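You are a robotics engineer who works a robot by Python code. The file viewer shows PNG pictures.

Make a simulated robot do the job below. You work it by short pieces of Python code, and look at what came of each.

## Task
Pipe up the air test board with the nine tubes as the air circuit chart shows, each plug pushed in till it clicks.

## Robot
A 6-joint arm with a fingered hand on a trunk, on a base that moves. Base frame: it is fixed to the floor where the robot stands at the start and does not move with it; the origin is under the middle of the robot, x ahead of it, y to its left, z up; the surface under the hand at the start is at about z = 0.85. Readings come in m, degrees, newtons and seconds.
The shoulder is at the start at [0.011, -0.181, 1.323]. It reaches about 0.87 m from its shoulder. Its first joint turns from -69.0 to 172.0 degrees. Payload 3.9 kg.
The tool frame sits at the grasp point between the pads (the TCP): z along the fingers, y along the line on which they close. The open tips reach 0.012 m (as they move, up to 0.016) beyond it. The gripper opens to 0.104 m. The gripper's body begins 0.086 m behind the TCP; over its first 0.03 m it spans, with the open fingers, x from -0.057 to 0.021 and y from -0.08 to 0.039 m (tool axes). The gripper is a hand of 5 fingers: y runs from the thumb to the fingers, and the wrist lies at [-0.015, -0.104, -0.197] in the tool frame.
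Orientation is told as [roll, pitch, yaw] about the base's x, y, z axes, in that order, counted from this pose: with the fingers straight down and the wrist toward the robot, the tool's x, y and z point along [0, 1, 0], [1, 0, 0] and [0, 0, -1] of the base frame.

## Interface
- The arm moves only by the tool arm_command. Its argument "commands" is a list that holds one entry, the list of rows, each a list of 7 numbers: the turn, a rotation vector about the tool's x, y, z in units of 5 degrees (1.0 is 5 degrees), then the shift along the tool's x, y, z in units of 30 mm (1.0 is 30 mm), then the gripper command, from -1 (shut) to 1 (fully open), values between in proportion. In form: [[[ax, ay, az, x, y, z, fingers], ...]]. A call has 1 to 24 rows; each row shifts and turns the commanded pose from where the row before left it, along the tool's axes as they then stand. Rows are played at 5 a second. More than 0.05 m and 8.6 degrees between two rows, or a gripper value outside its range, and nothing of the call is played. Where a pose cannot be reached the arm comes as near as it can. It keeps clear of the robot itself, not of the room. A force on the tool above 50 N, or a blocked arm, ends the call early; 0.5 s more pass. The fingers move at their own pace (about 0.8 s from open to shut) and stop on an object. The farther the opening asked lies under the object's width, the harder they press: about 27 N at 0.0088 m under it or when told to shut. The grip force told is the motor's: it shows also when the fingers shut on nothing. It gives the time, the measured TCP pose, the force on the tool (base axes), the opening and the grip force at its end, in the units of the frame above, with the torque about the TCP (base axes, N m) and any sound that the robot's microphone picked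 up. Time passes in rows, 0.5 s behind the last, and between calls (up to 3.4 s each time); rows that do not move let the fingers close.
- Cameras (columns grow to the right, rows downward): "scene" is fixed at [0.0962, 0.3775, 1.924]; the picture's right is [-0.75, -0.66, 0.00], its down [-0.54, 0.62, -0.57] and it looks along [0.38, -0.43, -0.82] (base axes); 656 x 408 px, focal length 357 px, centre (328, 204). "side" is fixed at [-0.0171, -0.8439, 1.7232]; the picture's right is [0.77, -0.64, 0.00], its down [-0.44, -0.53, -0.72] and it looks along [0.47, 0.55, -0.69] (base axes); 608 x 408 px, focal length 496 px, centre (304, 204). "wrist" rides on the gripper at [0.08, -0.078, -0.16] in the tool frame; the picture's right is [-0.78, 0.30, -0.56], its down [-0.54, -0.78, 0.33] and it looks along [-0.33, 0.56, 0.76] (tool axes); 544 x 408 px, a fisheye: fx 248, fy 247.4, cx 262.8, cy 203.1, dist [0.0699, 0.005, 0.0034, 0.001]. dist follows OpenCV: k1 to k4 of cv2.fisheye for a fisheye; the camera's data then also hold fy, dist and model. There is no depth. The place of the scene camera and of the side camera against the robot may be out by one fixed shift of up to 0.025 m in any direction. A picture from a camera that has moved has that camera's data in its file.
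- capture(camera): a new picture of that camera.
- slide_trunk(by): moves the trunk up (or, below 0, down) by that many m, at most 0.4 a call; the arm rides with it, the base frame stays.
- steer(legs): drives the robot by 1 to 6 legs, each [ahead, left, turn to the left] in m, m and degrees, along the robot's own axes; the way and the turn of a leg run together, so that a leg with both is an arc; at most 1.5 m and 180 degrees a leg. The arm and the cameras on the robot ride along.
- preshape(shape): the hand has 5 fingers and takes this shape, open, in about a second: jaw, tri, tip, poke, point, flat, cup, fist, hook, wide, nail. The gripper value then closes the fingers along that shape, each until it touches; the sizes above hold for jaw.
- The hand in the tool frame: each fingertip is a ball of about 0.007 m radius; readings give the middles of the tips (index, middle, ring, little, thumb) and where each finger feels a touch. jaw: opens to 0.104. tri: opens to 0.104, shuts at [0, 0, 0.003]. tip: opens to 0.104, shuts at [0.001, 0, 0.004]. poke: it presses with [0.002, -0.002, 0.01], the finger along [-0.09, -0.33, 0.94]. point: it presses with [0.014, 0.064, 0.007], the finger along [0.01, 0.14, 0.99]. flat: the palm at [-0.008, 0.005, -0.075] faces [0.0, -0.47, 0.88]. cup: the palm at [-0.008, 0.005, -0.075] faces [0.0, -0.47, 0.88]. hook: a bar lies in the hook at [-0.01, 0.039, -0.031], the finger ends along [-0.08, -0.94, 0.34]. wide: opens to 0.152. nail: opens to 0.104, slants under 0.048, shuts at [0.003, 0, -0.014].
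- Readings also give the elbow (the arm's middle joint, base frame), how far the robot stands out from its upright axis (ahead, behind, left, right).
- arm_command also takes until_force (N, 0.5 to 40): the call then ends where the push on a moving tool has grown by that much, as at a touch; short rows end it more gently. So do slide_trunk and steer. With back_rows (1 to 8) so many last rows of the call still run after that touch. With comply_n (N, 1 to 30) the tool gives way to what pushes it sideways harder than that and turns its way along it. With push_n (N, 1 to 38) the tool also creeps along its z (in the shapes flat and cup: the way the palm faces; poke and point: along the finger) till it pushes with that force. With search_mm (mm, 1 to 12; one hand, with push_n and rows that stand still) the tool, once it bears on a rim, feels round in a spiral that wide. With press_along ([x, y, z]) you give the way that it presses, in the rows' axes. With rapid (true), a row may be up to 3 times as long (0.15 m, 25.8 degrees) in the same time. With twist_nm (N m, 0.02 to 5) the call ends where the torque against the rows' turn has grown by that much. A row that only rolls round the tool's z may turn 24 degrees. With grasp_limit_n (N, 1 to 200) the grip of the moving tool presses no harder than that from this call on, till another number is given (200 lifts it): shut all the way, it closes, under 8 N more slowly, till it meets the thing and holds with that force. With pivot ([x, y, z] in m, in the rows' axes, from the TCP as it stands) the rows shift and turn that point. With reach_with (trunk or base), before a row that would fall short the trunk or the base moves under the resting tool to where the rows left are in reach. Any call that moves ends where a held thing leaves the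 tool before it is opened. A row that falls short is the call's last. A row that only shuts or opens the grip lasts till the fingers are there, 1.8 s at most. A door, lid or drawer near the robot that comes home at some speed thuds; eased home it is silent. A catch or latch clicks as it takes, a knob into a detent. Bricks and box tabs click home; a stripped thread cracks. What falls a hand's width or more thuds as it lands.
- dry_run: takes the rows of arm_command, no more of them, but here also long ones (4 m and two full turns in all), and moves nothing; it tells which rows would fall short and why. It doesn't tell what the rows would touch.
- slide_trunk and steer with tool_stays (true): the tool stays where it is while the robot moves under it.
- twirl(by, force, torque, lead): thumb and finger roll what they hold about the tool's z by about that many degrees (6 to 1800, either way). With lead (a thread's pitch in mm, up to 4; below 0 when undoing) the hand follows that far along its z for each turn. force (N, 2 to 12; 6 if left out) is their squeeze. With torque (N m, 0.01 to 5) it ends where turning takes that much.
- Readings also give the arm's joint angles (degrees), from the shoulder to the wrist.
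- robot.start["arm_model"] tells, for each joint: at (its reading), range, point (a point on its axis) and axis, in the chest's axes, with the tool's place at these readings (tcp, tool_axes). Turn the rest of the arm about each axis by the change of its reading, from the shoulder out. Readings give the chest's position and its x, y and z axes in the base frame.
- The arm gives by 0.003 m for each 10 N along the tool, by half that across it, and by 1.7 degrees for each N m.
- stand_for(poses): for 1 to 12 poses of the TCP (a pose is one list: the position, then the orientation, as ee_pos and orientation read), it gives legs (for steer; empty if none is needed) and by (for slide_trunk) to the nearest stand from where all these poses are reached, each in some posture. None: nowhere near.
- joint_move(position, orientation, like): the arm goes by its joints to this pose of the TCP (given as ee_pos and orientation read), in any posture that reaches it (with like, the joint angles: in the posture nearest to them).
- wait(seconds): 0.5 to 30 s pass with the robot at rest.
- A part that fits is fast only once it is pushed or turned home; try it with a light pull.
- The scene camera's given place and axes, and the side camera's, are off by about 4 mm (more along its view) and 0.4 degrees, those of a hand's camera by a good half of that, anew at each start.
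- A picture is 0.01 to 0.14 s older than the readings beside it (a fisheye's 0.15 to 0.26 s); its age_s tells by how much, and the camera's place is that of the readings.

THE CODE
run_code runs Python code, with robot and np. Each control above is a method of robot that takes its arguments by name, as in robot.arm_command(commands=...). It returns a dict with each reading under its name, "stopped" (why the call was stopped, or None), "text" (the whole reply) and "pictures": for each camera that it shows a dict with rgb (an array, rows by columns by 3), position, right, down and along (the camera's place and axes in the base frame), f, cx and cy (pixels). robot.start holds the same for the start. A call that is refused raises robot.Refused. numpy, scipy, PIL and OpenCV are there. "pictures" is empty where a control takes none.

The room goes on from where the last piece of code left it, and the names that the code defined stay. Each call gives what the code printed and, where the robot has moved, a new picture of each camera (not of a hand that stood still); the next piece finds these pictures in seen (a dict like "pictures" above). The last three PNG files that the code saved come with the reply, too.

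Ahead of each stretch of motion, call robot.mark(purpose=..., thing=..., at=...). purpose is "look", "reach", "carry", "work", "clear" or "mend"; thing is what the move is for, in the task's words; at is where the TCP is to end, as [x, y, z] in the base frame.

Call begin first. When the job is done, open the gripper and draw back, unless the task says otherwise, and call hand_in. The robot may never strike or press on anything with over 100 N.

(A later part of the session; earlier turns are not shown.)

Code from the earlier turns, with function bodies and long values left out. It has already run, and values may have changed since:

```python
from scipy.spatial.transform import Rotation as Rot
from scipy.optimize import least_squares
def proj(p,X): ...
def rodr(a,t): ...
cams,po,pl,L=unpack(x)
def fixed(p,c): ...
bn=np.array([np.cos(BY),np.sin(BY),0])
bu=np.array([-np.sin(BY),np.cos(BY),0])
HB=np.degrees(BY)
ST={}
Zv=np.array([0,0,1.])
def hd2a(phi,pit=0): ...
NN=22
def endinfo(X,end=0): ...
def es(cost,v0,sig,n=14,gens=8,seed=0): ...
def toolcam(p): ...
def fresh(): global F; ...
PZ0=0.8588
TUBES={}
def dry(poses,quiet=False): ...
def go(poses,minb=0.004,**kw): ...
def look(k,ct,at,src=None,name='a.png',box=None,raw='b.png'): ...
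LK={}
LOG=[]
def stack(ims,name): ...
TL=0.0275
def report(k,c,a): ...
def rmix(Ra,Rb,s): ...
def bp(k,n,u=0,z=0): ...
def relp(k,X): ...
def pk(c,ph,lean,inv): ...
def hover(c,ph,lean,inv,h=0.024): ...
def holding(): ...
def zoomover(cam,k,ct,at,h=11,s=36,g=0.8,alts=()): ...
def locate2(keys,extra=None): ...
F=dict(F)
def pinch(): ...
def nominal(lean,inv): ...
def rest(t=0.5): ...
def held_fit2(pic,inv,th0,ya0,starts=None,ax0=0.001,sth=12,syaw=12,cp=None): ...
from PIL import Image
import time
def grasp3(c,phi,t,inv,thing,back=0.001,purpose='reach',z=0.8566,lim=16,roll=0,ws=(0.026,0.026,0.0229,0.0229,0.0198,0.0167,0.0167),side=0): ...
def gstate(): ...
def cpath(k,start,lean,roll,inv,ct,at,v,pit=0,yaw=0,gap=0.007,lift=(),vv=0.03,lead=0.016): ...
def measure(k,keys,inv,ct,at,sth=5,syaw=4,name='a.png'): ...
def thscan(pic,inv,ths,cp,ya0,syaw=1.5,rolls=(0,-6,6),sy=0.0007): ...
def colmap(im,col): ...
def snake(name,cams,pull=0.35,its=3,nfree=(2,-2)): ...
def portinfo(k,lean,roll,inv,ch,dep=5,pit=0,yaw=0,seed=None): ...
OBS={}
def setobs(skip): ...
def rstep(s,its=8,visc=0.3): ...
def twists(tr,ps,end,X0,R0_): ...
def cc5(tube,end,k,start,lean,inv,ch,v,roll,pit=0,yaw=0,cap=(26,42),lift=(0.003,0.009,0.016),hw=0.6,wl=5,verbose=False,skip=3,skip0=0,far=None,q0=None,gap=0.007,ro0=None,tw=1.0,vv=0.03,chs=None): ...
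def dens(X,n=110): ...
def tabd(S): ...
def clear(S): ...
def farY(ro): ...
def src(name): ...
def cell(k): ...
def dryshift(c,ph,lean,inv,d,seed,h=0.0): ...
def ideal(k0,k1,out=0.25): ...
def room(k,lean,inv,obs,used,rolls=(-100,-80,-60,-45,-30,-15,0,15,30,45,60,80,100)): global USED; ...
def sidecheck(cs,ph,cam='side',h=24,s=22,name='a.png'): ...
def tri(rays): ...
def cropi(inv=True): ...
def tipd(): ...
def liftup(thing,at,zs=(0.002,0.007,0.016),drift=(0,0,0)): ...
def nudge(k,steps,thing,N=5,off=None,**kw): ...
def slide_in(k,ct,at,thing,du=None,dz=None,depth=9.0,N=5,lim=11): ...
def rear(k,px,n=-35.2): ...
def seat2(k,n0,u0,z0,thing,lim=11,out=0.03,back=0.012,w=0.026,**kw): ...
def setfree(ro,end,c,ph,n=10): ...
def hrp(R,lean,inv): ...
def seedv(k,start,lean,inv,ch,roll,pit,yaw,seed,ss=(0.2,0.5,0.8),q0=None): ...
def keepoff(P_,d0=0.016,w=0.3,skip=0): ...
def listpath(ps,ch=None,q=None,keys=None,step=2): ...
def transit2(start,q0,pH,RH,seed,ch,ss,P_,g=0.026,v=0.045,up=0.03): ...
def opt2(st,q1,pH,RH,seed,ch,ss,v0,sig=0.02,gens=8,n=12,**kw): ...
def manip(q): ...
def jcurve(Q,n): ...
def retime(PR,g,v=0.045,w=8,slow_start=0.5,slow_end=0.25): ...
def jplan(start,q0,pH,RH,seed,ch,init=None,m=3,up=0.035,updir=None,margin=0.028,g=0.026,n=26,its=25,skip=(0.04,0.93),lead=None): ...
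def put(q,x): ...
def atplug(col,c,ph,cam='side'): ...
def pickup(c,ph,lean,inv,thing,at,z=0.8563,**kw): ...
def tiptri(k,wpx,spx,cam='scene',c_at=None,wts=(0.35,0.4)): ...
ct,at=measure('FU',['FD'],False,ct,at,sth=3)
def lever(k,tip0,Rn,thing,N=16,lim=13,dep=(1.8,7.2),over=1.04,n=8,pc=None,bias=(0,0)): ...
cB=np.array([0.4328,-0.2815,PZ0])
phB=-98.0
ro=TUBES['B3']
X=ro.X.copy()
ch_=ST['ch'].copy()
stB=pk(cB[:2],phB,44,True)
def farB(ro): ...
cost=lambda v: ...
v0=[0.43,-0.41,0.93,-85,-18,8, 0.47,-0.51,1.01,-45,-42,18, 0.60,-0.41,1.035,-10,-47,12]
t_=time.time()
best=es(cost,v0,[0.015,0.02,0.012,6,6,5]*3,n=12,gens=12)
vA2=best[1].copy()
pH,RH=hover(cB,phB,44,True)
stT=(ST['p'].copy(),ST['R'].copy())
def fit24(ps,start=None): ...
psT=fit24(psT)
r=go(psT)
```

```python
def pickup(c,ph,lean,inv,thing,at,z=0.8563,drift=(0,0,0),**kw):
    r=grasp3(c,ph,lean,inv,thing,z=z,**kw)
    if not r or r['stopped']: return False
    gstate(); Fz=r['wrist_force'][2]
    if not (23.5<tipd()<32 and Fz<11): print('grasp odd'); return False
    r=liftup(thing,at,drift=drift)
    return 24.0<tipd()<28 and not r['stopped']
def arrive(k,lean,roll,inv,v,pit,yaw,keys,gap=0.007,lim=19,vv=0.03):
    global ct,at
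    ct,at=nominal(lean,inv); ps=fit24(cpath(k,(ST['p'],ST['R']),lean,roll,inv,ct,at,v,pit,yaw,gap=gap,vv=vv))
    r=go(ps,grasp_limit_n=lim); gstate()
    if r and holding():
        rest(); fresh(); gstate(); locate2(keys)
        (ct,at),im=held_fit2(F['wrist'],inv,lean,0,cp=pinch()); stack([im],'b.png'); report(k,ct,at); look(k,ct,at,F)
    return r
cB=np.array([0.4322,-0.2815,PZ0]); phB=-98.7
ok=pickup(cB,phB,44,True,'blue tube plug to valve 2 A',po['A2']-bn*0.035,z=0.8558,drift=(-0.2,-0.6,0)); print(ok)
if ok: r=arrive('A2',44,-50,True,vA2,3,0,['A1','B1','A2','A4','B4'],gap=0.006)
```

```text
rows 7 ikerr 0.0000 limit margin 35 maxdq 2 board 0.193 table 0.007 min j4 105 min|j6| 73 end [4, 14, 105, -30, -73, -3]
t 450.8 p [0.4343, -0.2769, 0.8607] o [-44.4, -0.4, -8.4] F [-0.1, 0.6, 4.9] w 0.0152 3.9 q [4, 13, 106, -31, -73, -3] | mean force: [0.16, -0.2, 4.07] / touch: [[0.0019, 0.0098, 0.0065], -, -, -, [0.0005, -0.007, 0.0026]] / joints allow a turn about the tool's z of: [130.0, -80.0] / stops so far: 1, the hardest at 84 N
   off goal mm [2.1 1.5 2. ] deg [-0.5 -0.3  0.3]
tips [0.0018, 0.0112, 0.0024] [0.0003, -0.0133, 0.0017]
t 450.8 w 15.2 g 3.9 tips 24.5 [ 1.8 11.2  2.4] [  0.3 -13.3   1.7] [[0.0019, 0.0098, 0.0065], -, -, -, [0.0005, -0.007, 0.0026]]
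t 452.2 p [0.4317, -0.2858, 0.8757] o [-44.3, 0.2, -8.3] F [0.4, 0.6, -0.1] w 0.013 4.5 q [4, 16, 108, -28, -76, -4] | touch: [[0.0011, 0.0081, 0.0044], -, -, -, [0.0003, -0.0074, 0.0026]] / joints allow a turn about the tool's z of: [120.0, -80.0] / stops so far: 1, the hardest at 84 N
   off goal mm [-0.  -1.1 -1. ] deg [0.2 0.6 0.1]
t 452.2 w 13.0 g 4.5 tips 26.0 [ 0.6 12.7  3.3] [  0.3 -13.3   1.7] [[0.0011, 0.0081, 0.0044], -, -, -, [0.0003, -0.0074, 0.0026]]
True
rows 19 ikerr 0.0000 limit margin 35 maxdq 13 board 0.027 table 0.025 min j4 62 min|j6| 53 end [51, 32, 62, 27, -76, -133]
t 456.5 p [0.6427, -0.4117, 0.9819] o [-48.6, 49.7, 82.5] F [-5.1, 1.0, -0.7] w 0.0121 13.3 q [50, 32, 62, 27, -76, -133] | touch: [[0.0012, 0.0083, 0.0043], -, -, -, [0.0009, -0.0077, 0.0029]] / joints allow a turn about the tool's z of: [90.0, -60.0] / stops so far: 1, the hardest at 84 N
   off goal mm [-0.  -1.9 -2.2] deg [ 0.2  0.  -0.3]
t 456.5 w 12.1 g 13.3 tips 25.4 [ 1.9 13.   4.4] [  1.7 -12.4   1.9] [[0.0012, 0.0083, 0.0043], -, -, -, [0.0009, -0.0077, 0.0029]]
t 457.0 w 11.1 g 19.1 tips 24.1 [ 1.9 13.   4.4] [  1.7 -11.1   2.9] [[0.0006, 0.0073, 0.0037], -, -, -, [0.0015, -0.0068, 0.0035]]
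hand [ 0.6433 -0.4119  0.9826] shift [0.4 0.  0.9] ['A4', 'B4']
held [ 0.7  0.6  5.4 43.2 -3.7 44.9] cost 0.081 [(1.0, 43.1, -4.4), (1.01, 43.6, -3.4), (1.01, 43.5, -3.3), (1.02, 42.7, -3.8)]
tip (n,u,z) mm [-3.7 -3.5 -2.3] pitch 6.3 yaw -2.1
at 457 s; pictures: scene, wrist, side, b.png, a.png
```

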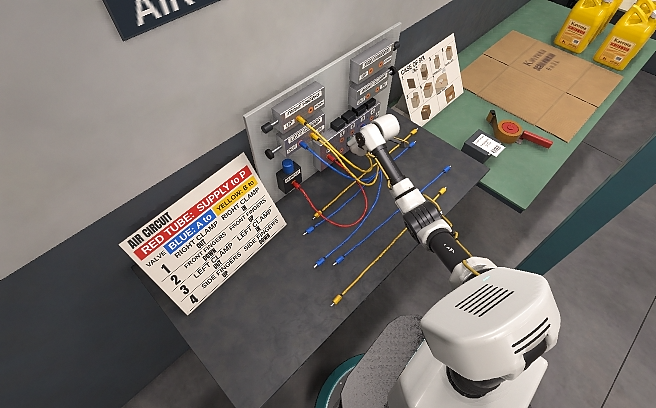

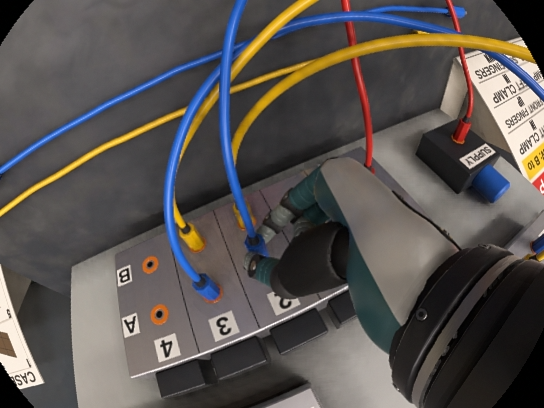

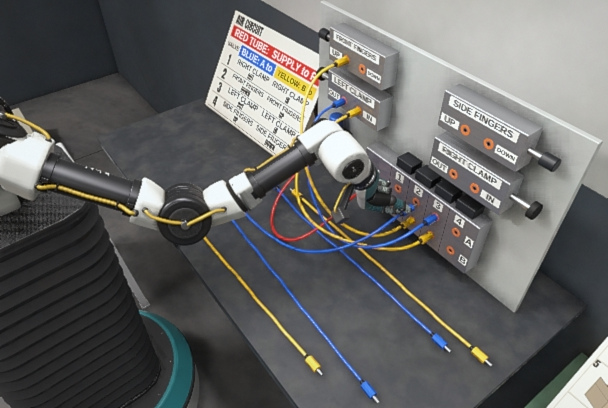

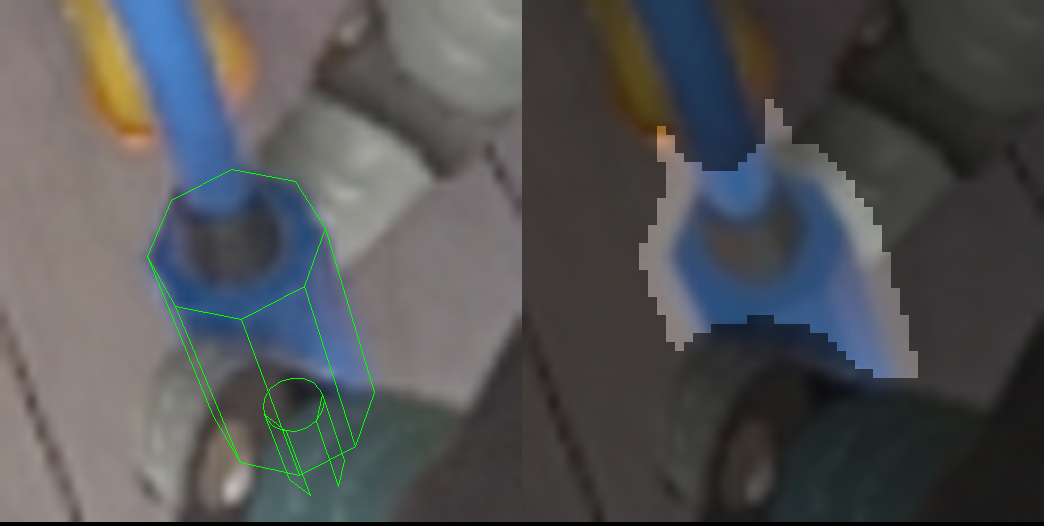

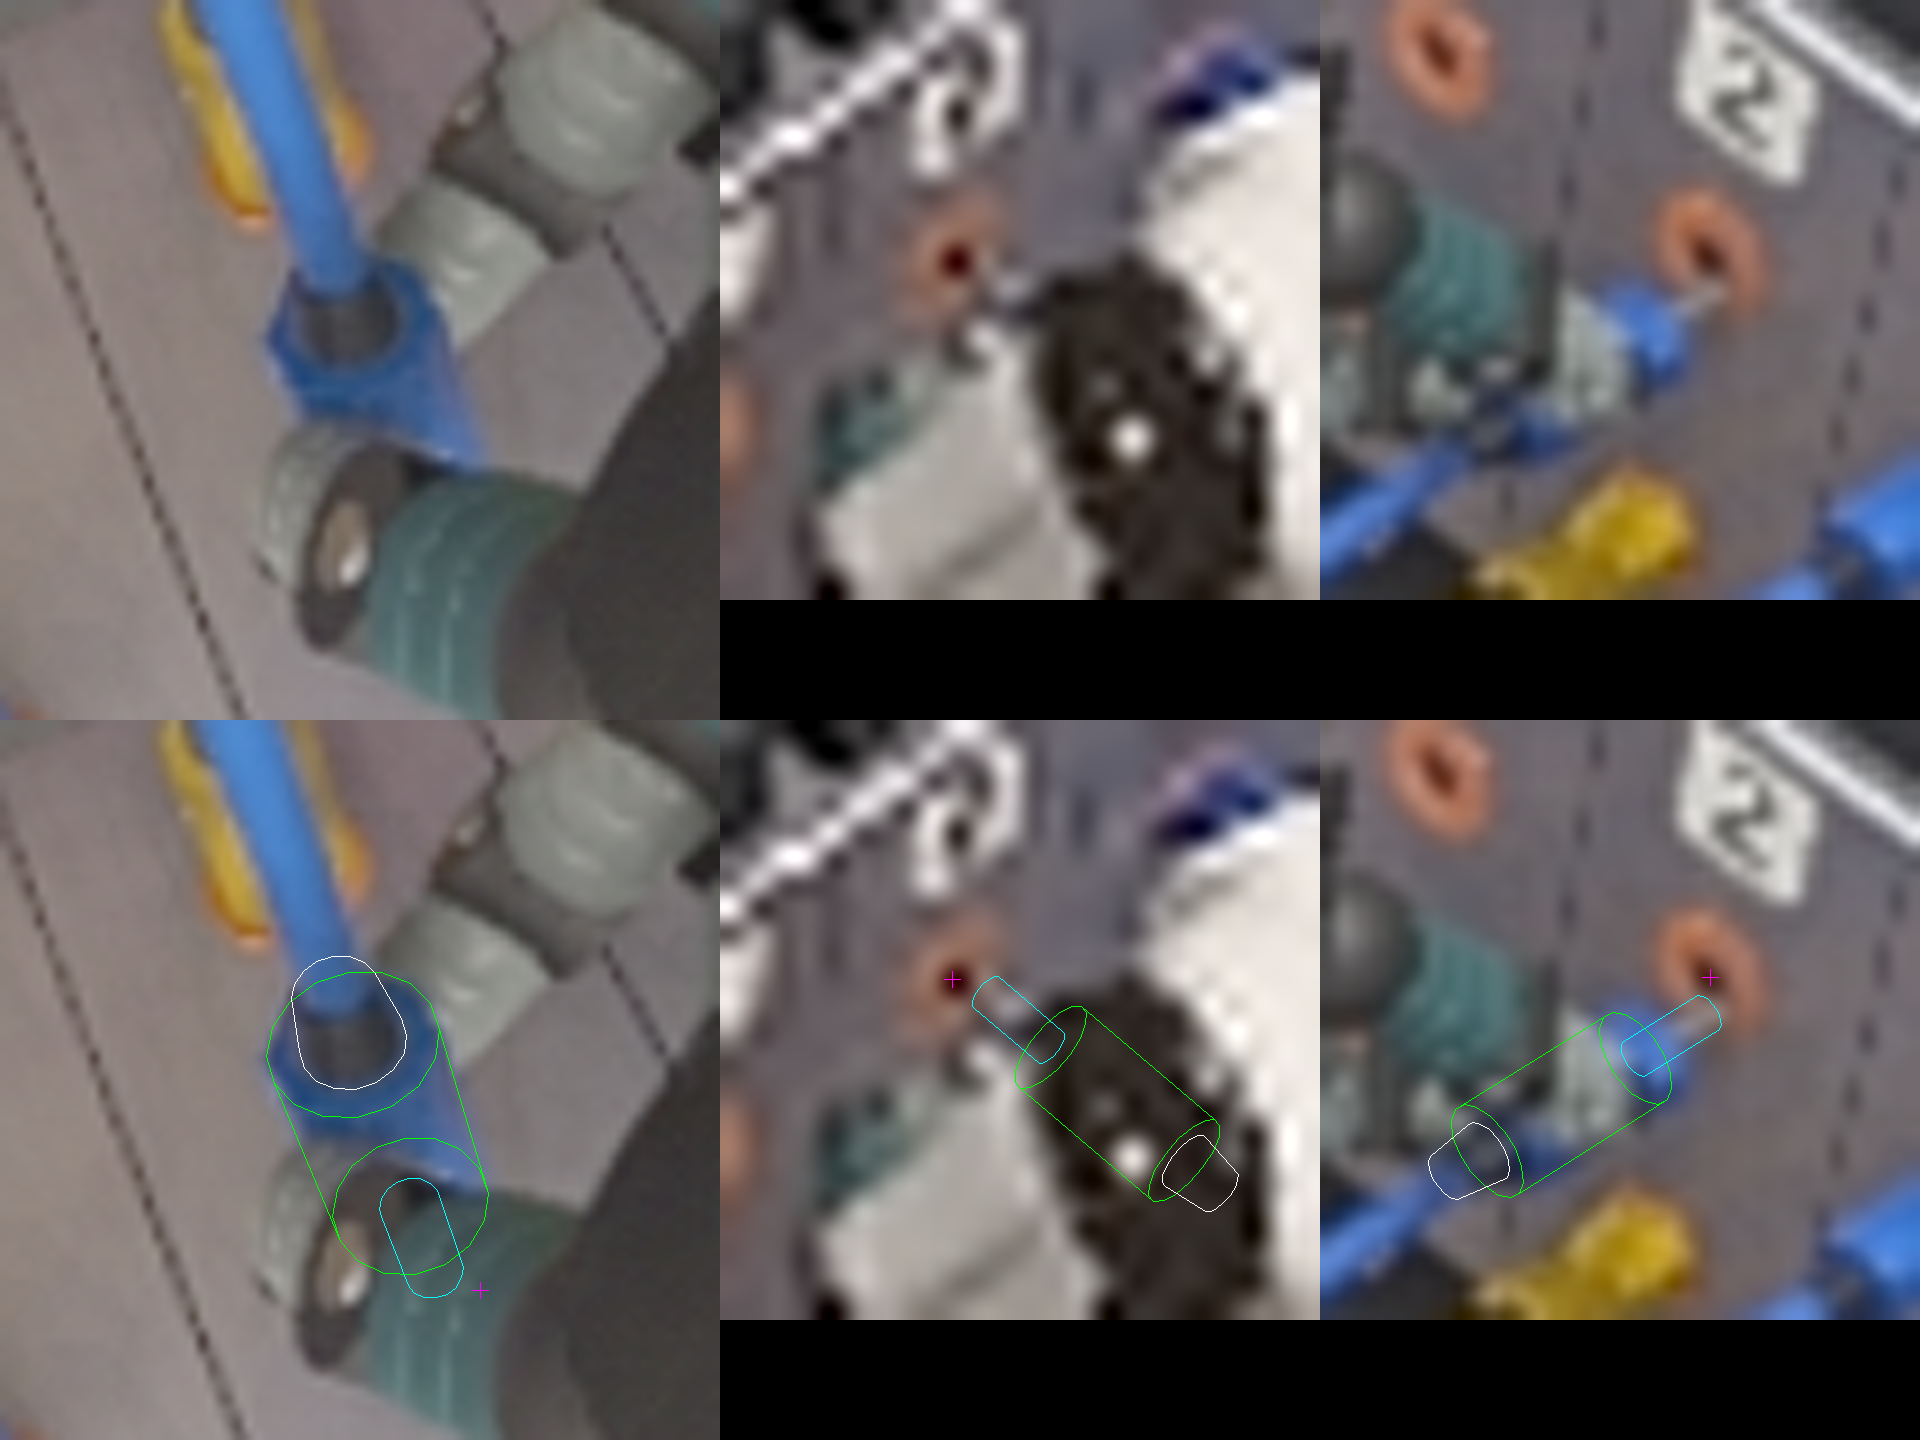

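```python
print(ST['r']['wrist_force'],ST['r']['moment'], LOG[-2]['wrist_force'])
def tiptri2(k,pxs):
    obs=[]
    for cam,px in pxs.items():
        x0,y0,s,xo=LK[cam]; obs.append((cam,np.array([x0+(px[0]-xo)/s,y0+px[1]/s]),toolcam(F['wrist']) if cam=='wrist' else fixed(F[cam],cam)))
    f=lambda v:np.ravel([(proj(pc,ST['R'].T@(bp(k,*v)-ST['p']) if cam=='wrist' else bp(k,*v))[0]-u)/0.4 for cam,u,pc in obs])
    s_=least_squares(f,[-5,0,0]); print('tip',s_.x.round(1),'res',s_.fun.round(1)); return s_.x
tiptri2('A2',{'side':(1720,290),'wrist':(436,547)})
tiptri2('A2',{'side':(1495,428),'wrist':(345,325)})
Image.fromarray(np.vstack([zoomover('side','A2',ct,at,h=12,s=30),zoomover('scene','A2',ct,at,h=12,s=30)])).save('a.png')
```

```text
[-4.8, 0.1, -0.1] [0.0, 0.05, -0.04] [-5.1, 1.0, -0.7]
tip [-0.2 -3.  -4.2] res [0.  0.2 0.1 0. ]
tip [-43.7  -2.5  -7.6] res [0.1 1.  0.3 0.2]
at 457 s; pictures: a.png
```

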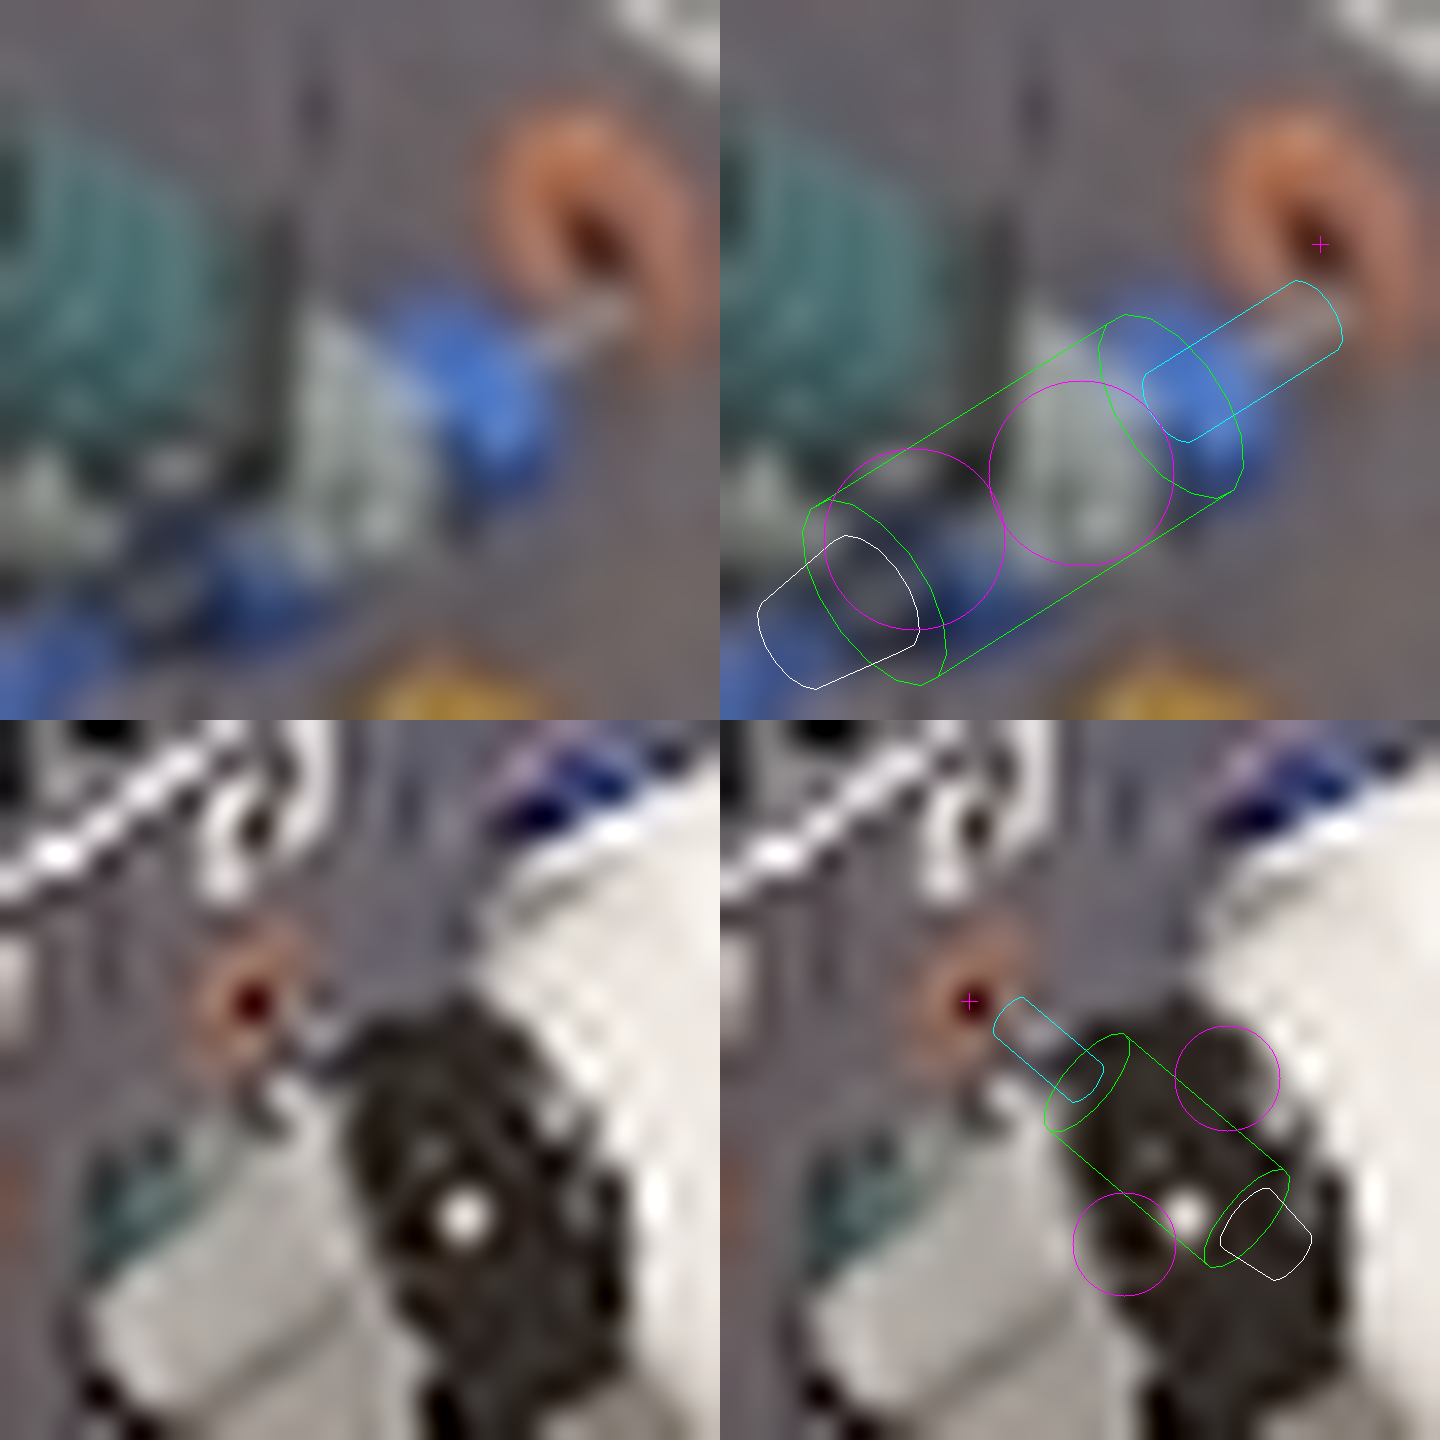

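```python
ct=ct+ST['R'].T@(bn*0.0035+bu*0.0004-Zv*0.0016); report('A2',ct,at)
off=-np.array(ST['r']['wrist_force'])*0.0005
r=nudge('A2',[(-1.2,0.2,0.2),(-2.6,1.6,1.8),(-2.6,3.0,3.4),(-2.4,3.2,3.6)],'blue plug into valve 2 A',N=None,off=off,grasp_limit_n=17)
rest(); fresh(); gstate(); print(ST['r']['wrist_force']); locate2(['A4','B4'])
(c_,a_),im=held_fit2(F['wrist'],True,43,-3,cp=ct-[0,0.0005,0],ax0=0,sth=4,syaw=4); stack([im],'b.png'); report('A2',c_,a_); look('A2',c_,a_,F)
Image.fromarray(np.vstack([zoomover('side','A2',c_,a_,h=10,s=30),zoomover('scene','A2',c_,a_,h=10,s=30)])).save('c.png')
```

```text
tip (n,u,z) mm [-0.2 -3.1 -3.9] pitch 6.3 yaw -2.1
t 458.8 p [0.6373, -0.4076, 0.9861] o [-49.0, 49.7, 82.4] F [-0.8, 0.2, -0.4] w 0.0129 7.6 q [48, 33, 66, 28, -78, -131] | touch: [[0.0012, 0.0081, 0.0042], -, -, -, [-0.0005, -0.0071, 0.0036]] / joints allow a turn about the tool's z of: [90.0, -60.0] / stops so far: 1, the hardest at 84 N
   off goal mm [-3.8  1.  -0.1] deg [-0.1 -0.3  0.2]
moved [-6.3  3.9  3.5]
t 459.4 w 12.9 g 7.7 tips 24.4 [ 0.8 12.8  4. ] [ -0.1 -11.6   2.4] [[0.0009, 0.0085, 0.0027], -, -, -, [0.0004, -0.0071, 0.0028]]
[0.0, -0.4, -0.3]
hand [ 0.639  -0.4076  0.9883] shift [0.9 0.4 1.3] ['A4', 'B4']
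held [-1.6  2.1  8.2 40.4 -0.4 -5.9] cost 0.071 [(1.0, 40.2, -0.7), (1.0, 40.5, -0.2), (1.13, 39.6, 0.3), (1.14, 39.4, -0.1)]
tip (n,u,z) mm [-4.7  3.2  2. ] pitch 5.8 yaw 2.2
at 460 s; pictures: scene, wrist, side, b.png, a.png, c.png
```

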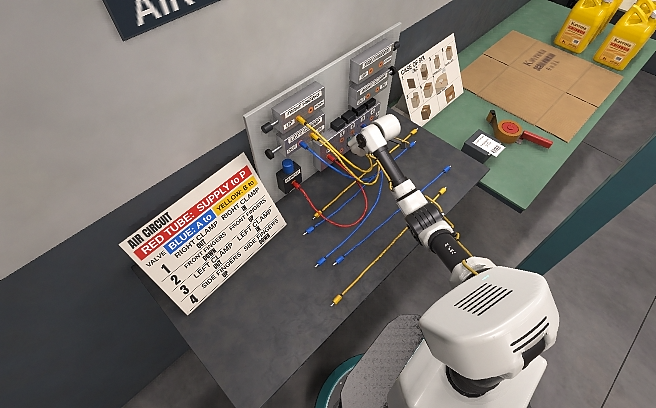

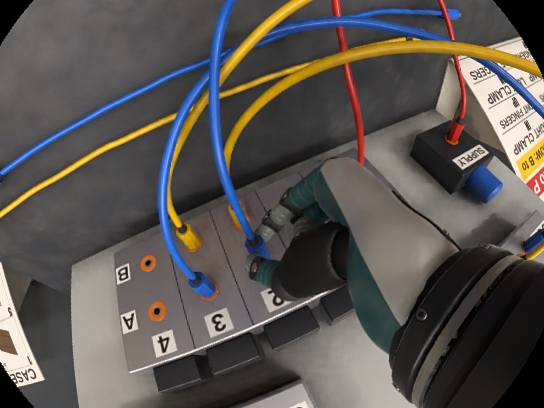

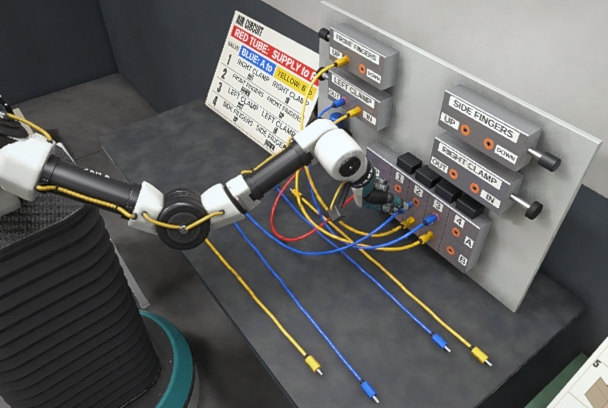

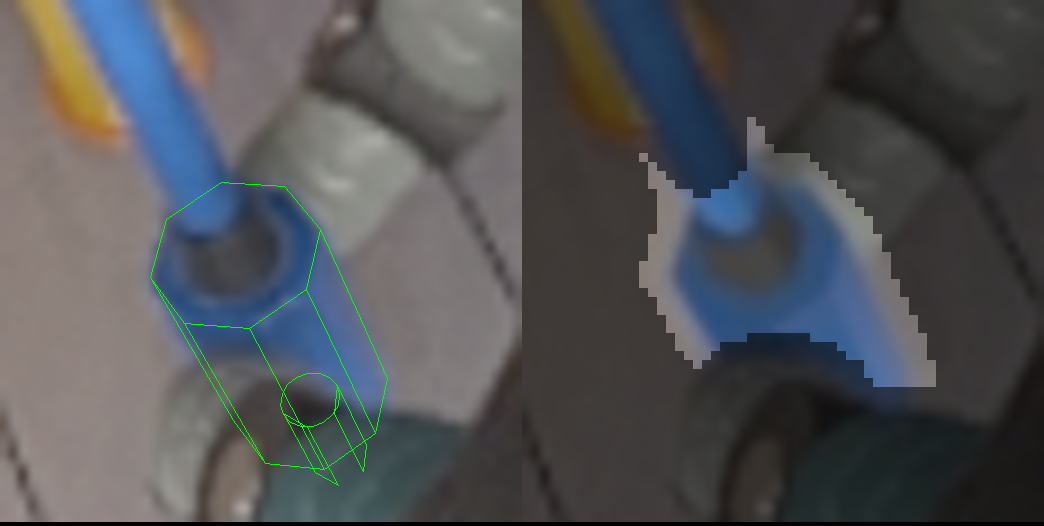

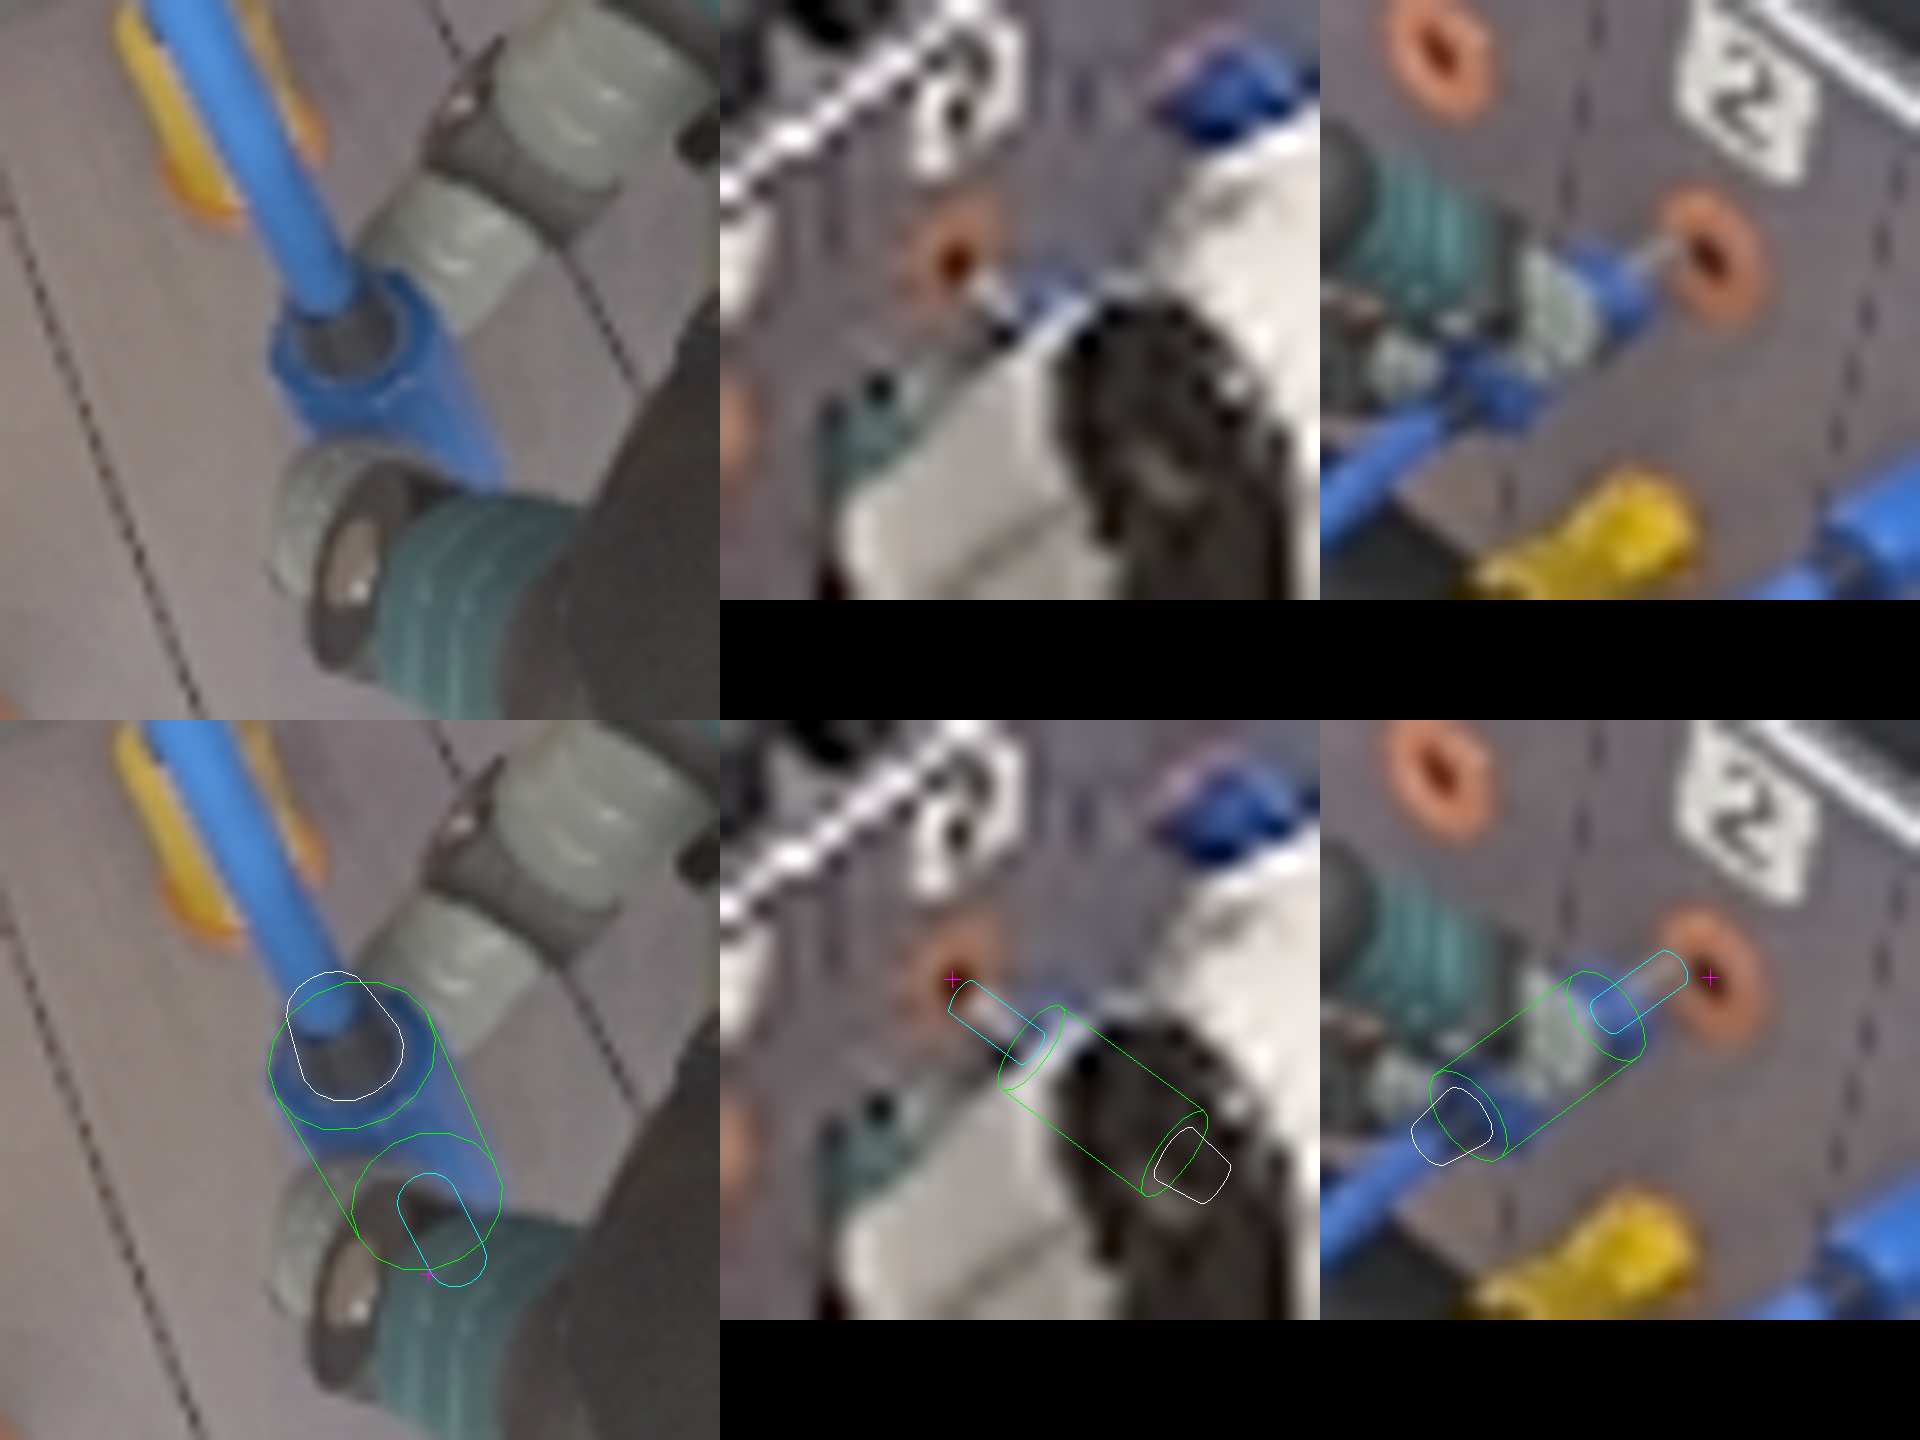

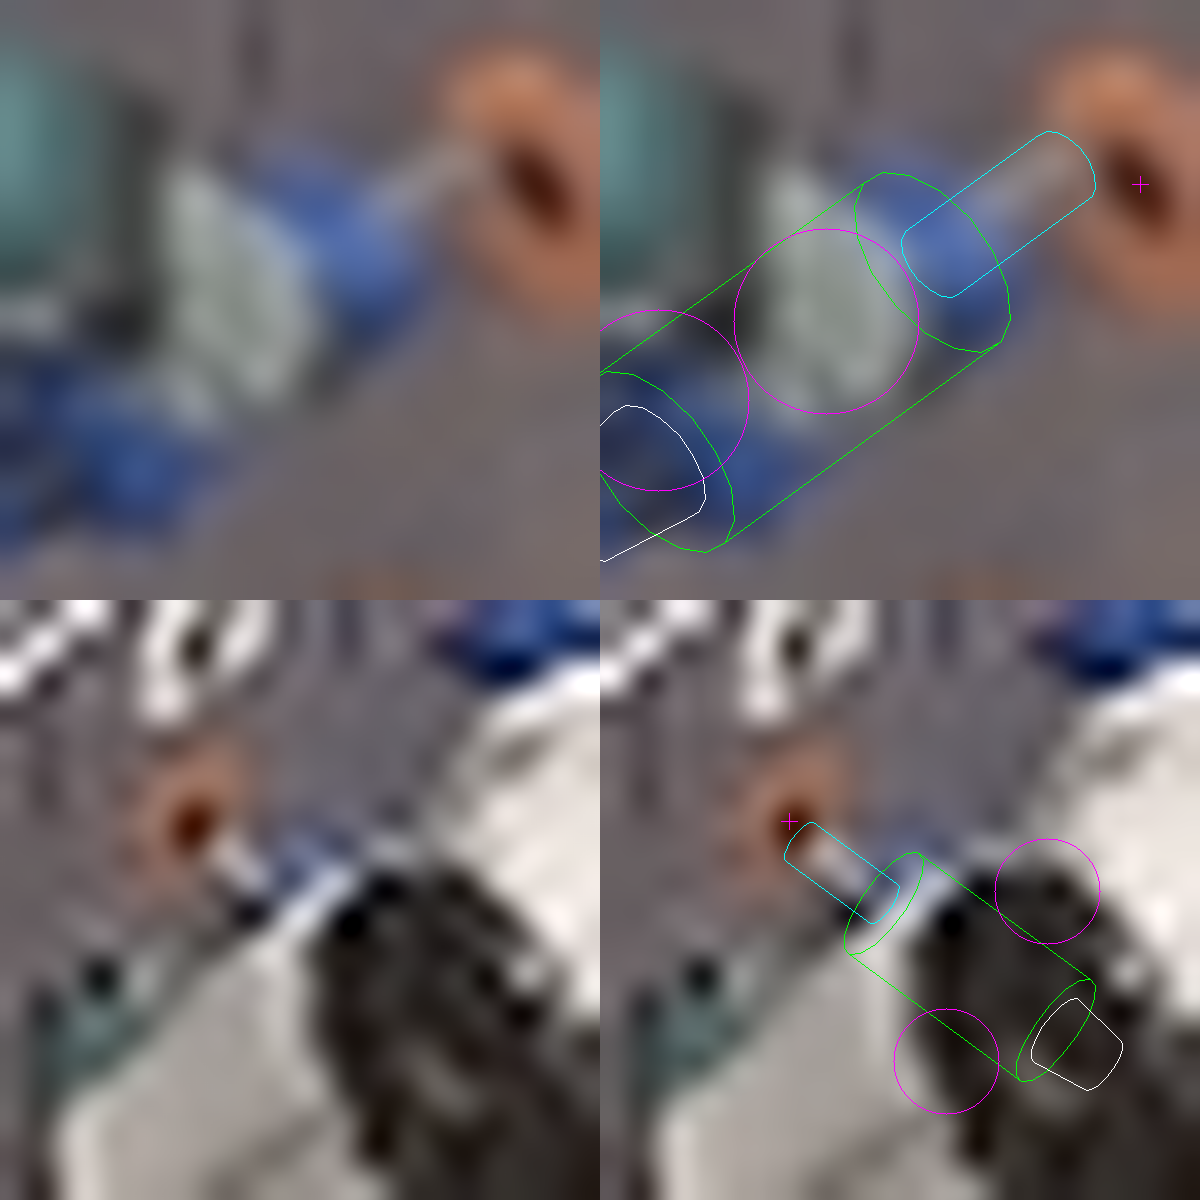

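```python
ct,at=c_+ST['R'].T@(bn*0.0003-bu*0.0008+Zv*0.0002),a_; report('A2',ct,at)
def glide(k,ct,at,thing,pit=1,yaw=0,uz=(0,0),depth=8.0,N=3.5,lim=12,n0=2,n1=7,**kw):
    pA,RA=ST['p'].copy(),ST['R'].copy(); tp_=ct+at*TL; aw=RA@at; b=hd2a(HB+yaw,pit); ax=np.cross(aw,b); s_=np.linalg.norm(ax)
    Rn=rodr(ax/s_,np.arctan2(s_,aw@b))@RA; d=relp(k,pA+RA@tp_); ps=[]; g1=min(-2.2,d[0]+1.5) if d[0]>-3.7 else -2.4
    for s in np.linspace(0,1,n0+1)[1:]:
        R_=rmix(RA,Rn,s); ps.append((bp(k,d[0]+(g1-d[0])*s,d[1]+(uz[0]-d[1])*min(1,s*1.1),d[2]+(uz[1]-d[2])*min(1,s*1.1))-R_@tp_,R_,-1))
    ps+=[(bp(k,n_,*uz)-Rn@tp_,Rn,-1) for n_ in np.linspace(g1+0.9,depth,n1)]
    robot.mark(purpose='work',thing=thing,at=ps[-1][0].tolist())
    return go(ps,until_force=N,grasp_limit_n=lim)
r=glide('A2',ct,at,'blue plug into valve 2 A',pit=2,uz=(0,-0.2),lim=13)
ct,at=measure('A2',['A4','B4'],True,ct,at); print(ST['r']['wrist_force'])
Image.fromarray(np.vstack([zoomover('side','A2',ct,at,h=10,s=30),zoomover('scene','A2',ct,at,h=10,s=30)])).save('b.png')
```

```text
tip (n,u,z) mm [-4.4  2.4  2.2] pitch 5.8 yaw 2.2
rows 9 ikerr 0.0000 limit margin 35 maxdq 4 board 0.014 table 0.117 min j4 53 min|j6| 78 end [57, 30, 53, 22, -78, -133]
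t 462.5 p [0.6478, -0.4094, 0.9851] o [-42.5, 49.7, 84.8] F [-1.1, 0.0, 0.5] w 0.0119 10.6 q [55, 30, 56, 22, -79, -132] | touch: [[0.0014, 0.0076, 0.004], -, -, -, [-0.0002, -0.0072, 0.0028]] / joints allow a turn about the tool's z of: [90.0, -60.0] / stops so far: 1, the hardest at 84 N / stopped in row 9: the force on the tool changed by as much as was asked; the commanded pose now lies on the row's line, as far along as the tool got
   off goal mm [-3.7  0.2 -3.1] deg [ 0.1  0.3 -0.2]
t 463.0 w 13.2 g 5.7 tips 25.4 [ 1.6 13.   3.6] [  0.2 -12.4   3.3] [[0.001, 0.0084, 0.0022], -, -, -, [-0.0002, -0.0066, 0.0036]]
hand [ 0.6484 -0.4088  0.9864] shift [1.  0.6 0.8] ['A4', 'B4']
held [-0.9  1.6  8.  42.2 -0.5 40. ] cost 0.087 [(1.0, 41.9, -0.8), (1.0, 42.7, -0.0), (1.01, 41.9, -0.5), (1.14, 40.5, -0.5)]
tip (n,u,z) mm [ 3.9  0.  -2.7] pitch 0.7 yaw -1.5
[-1.6, -1.2, -0.1]
at 463 s; pictures: scene, wrist, side, a.png, b.png
```

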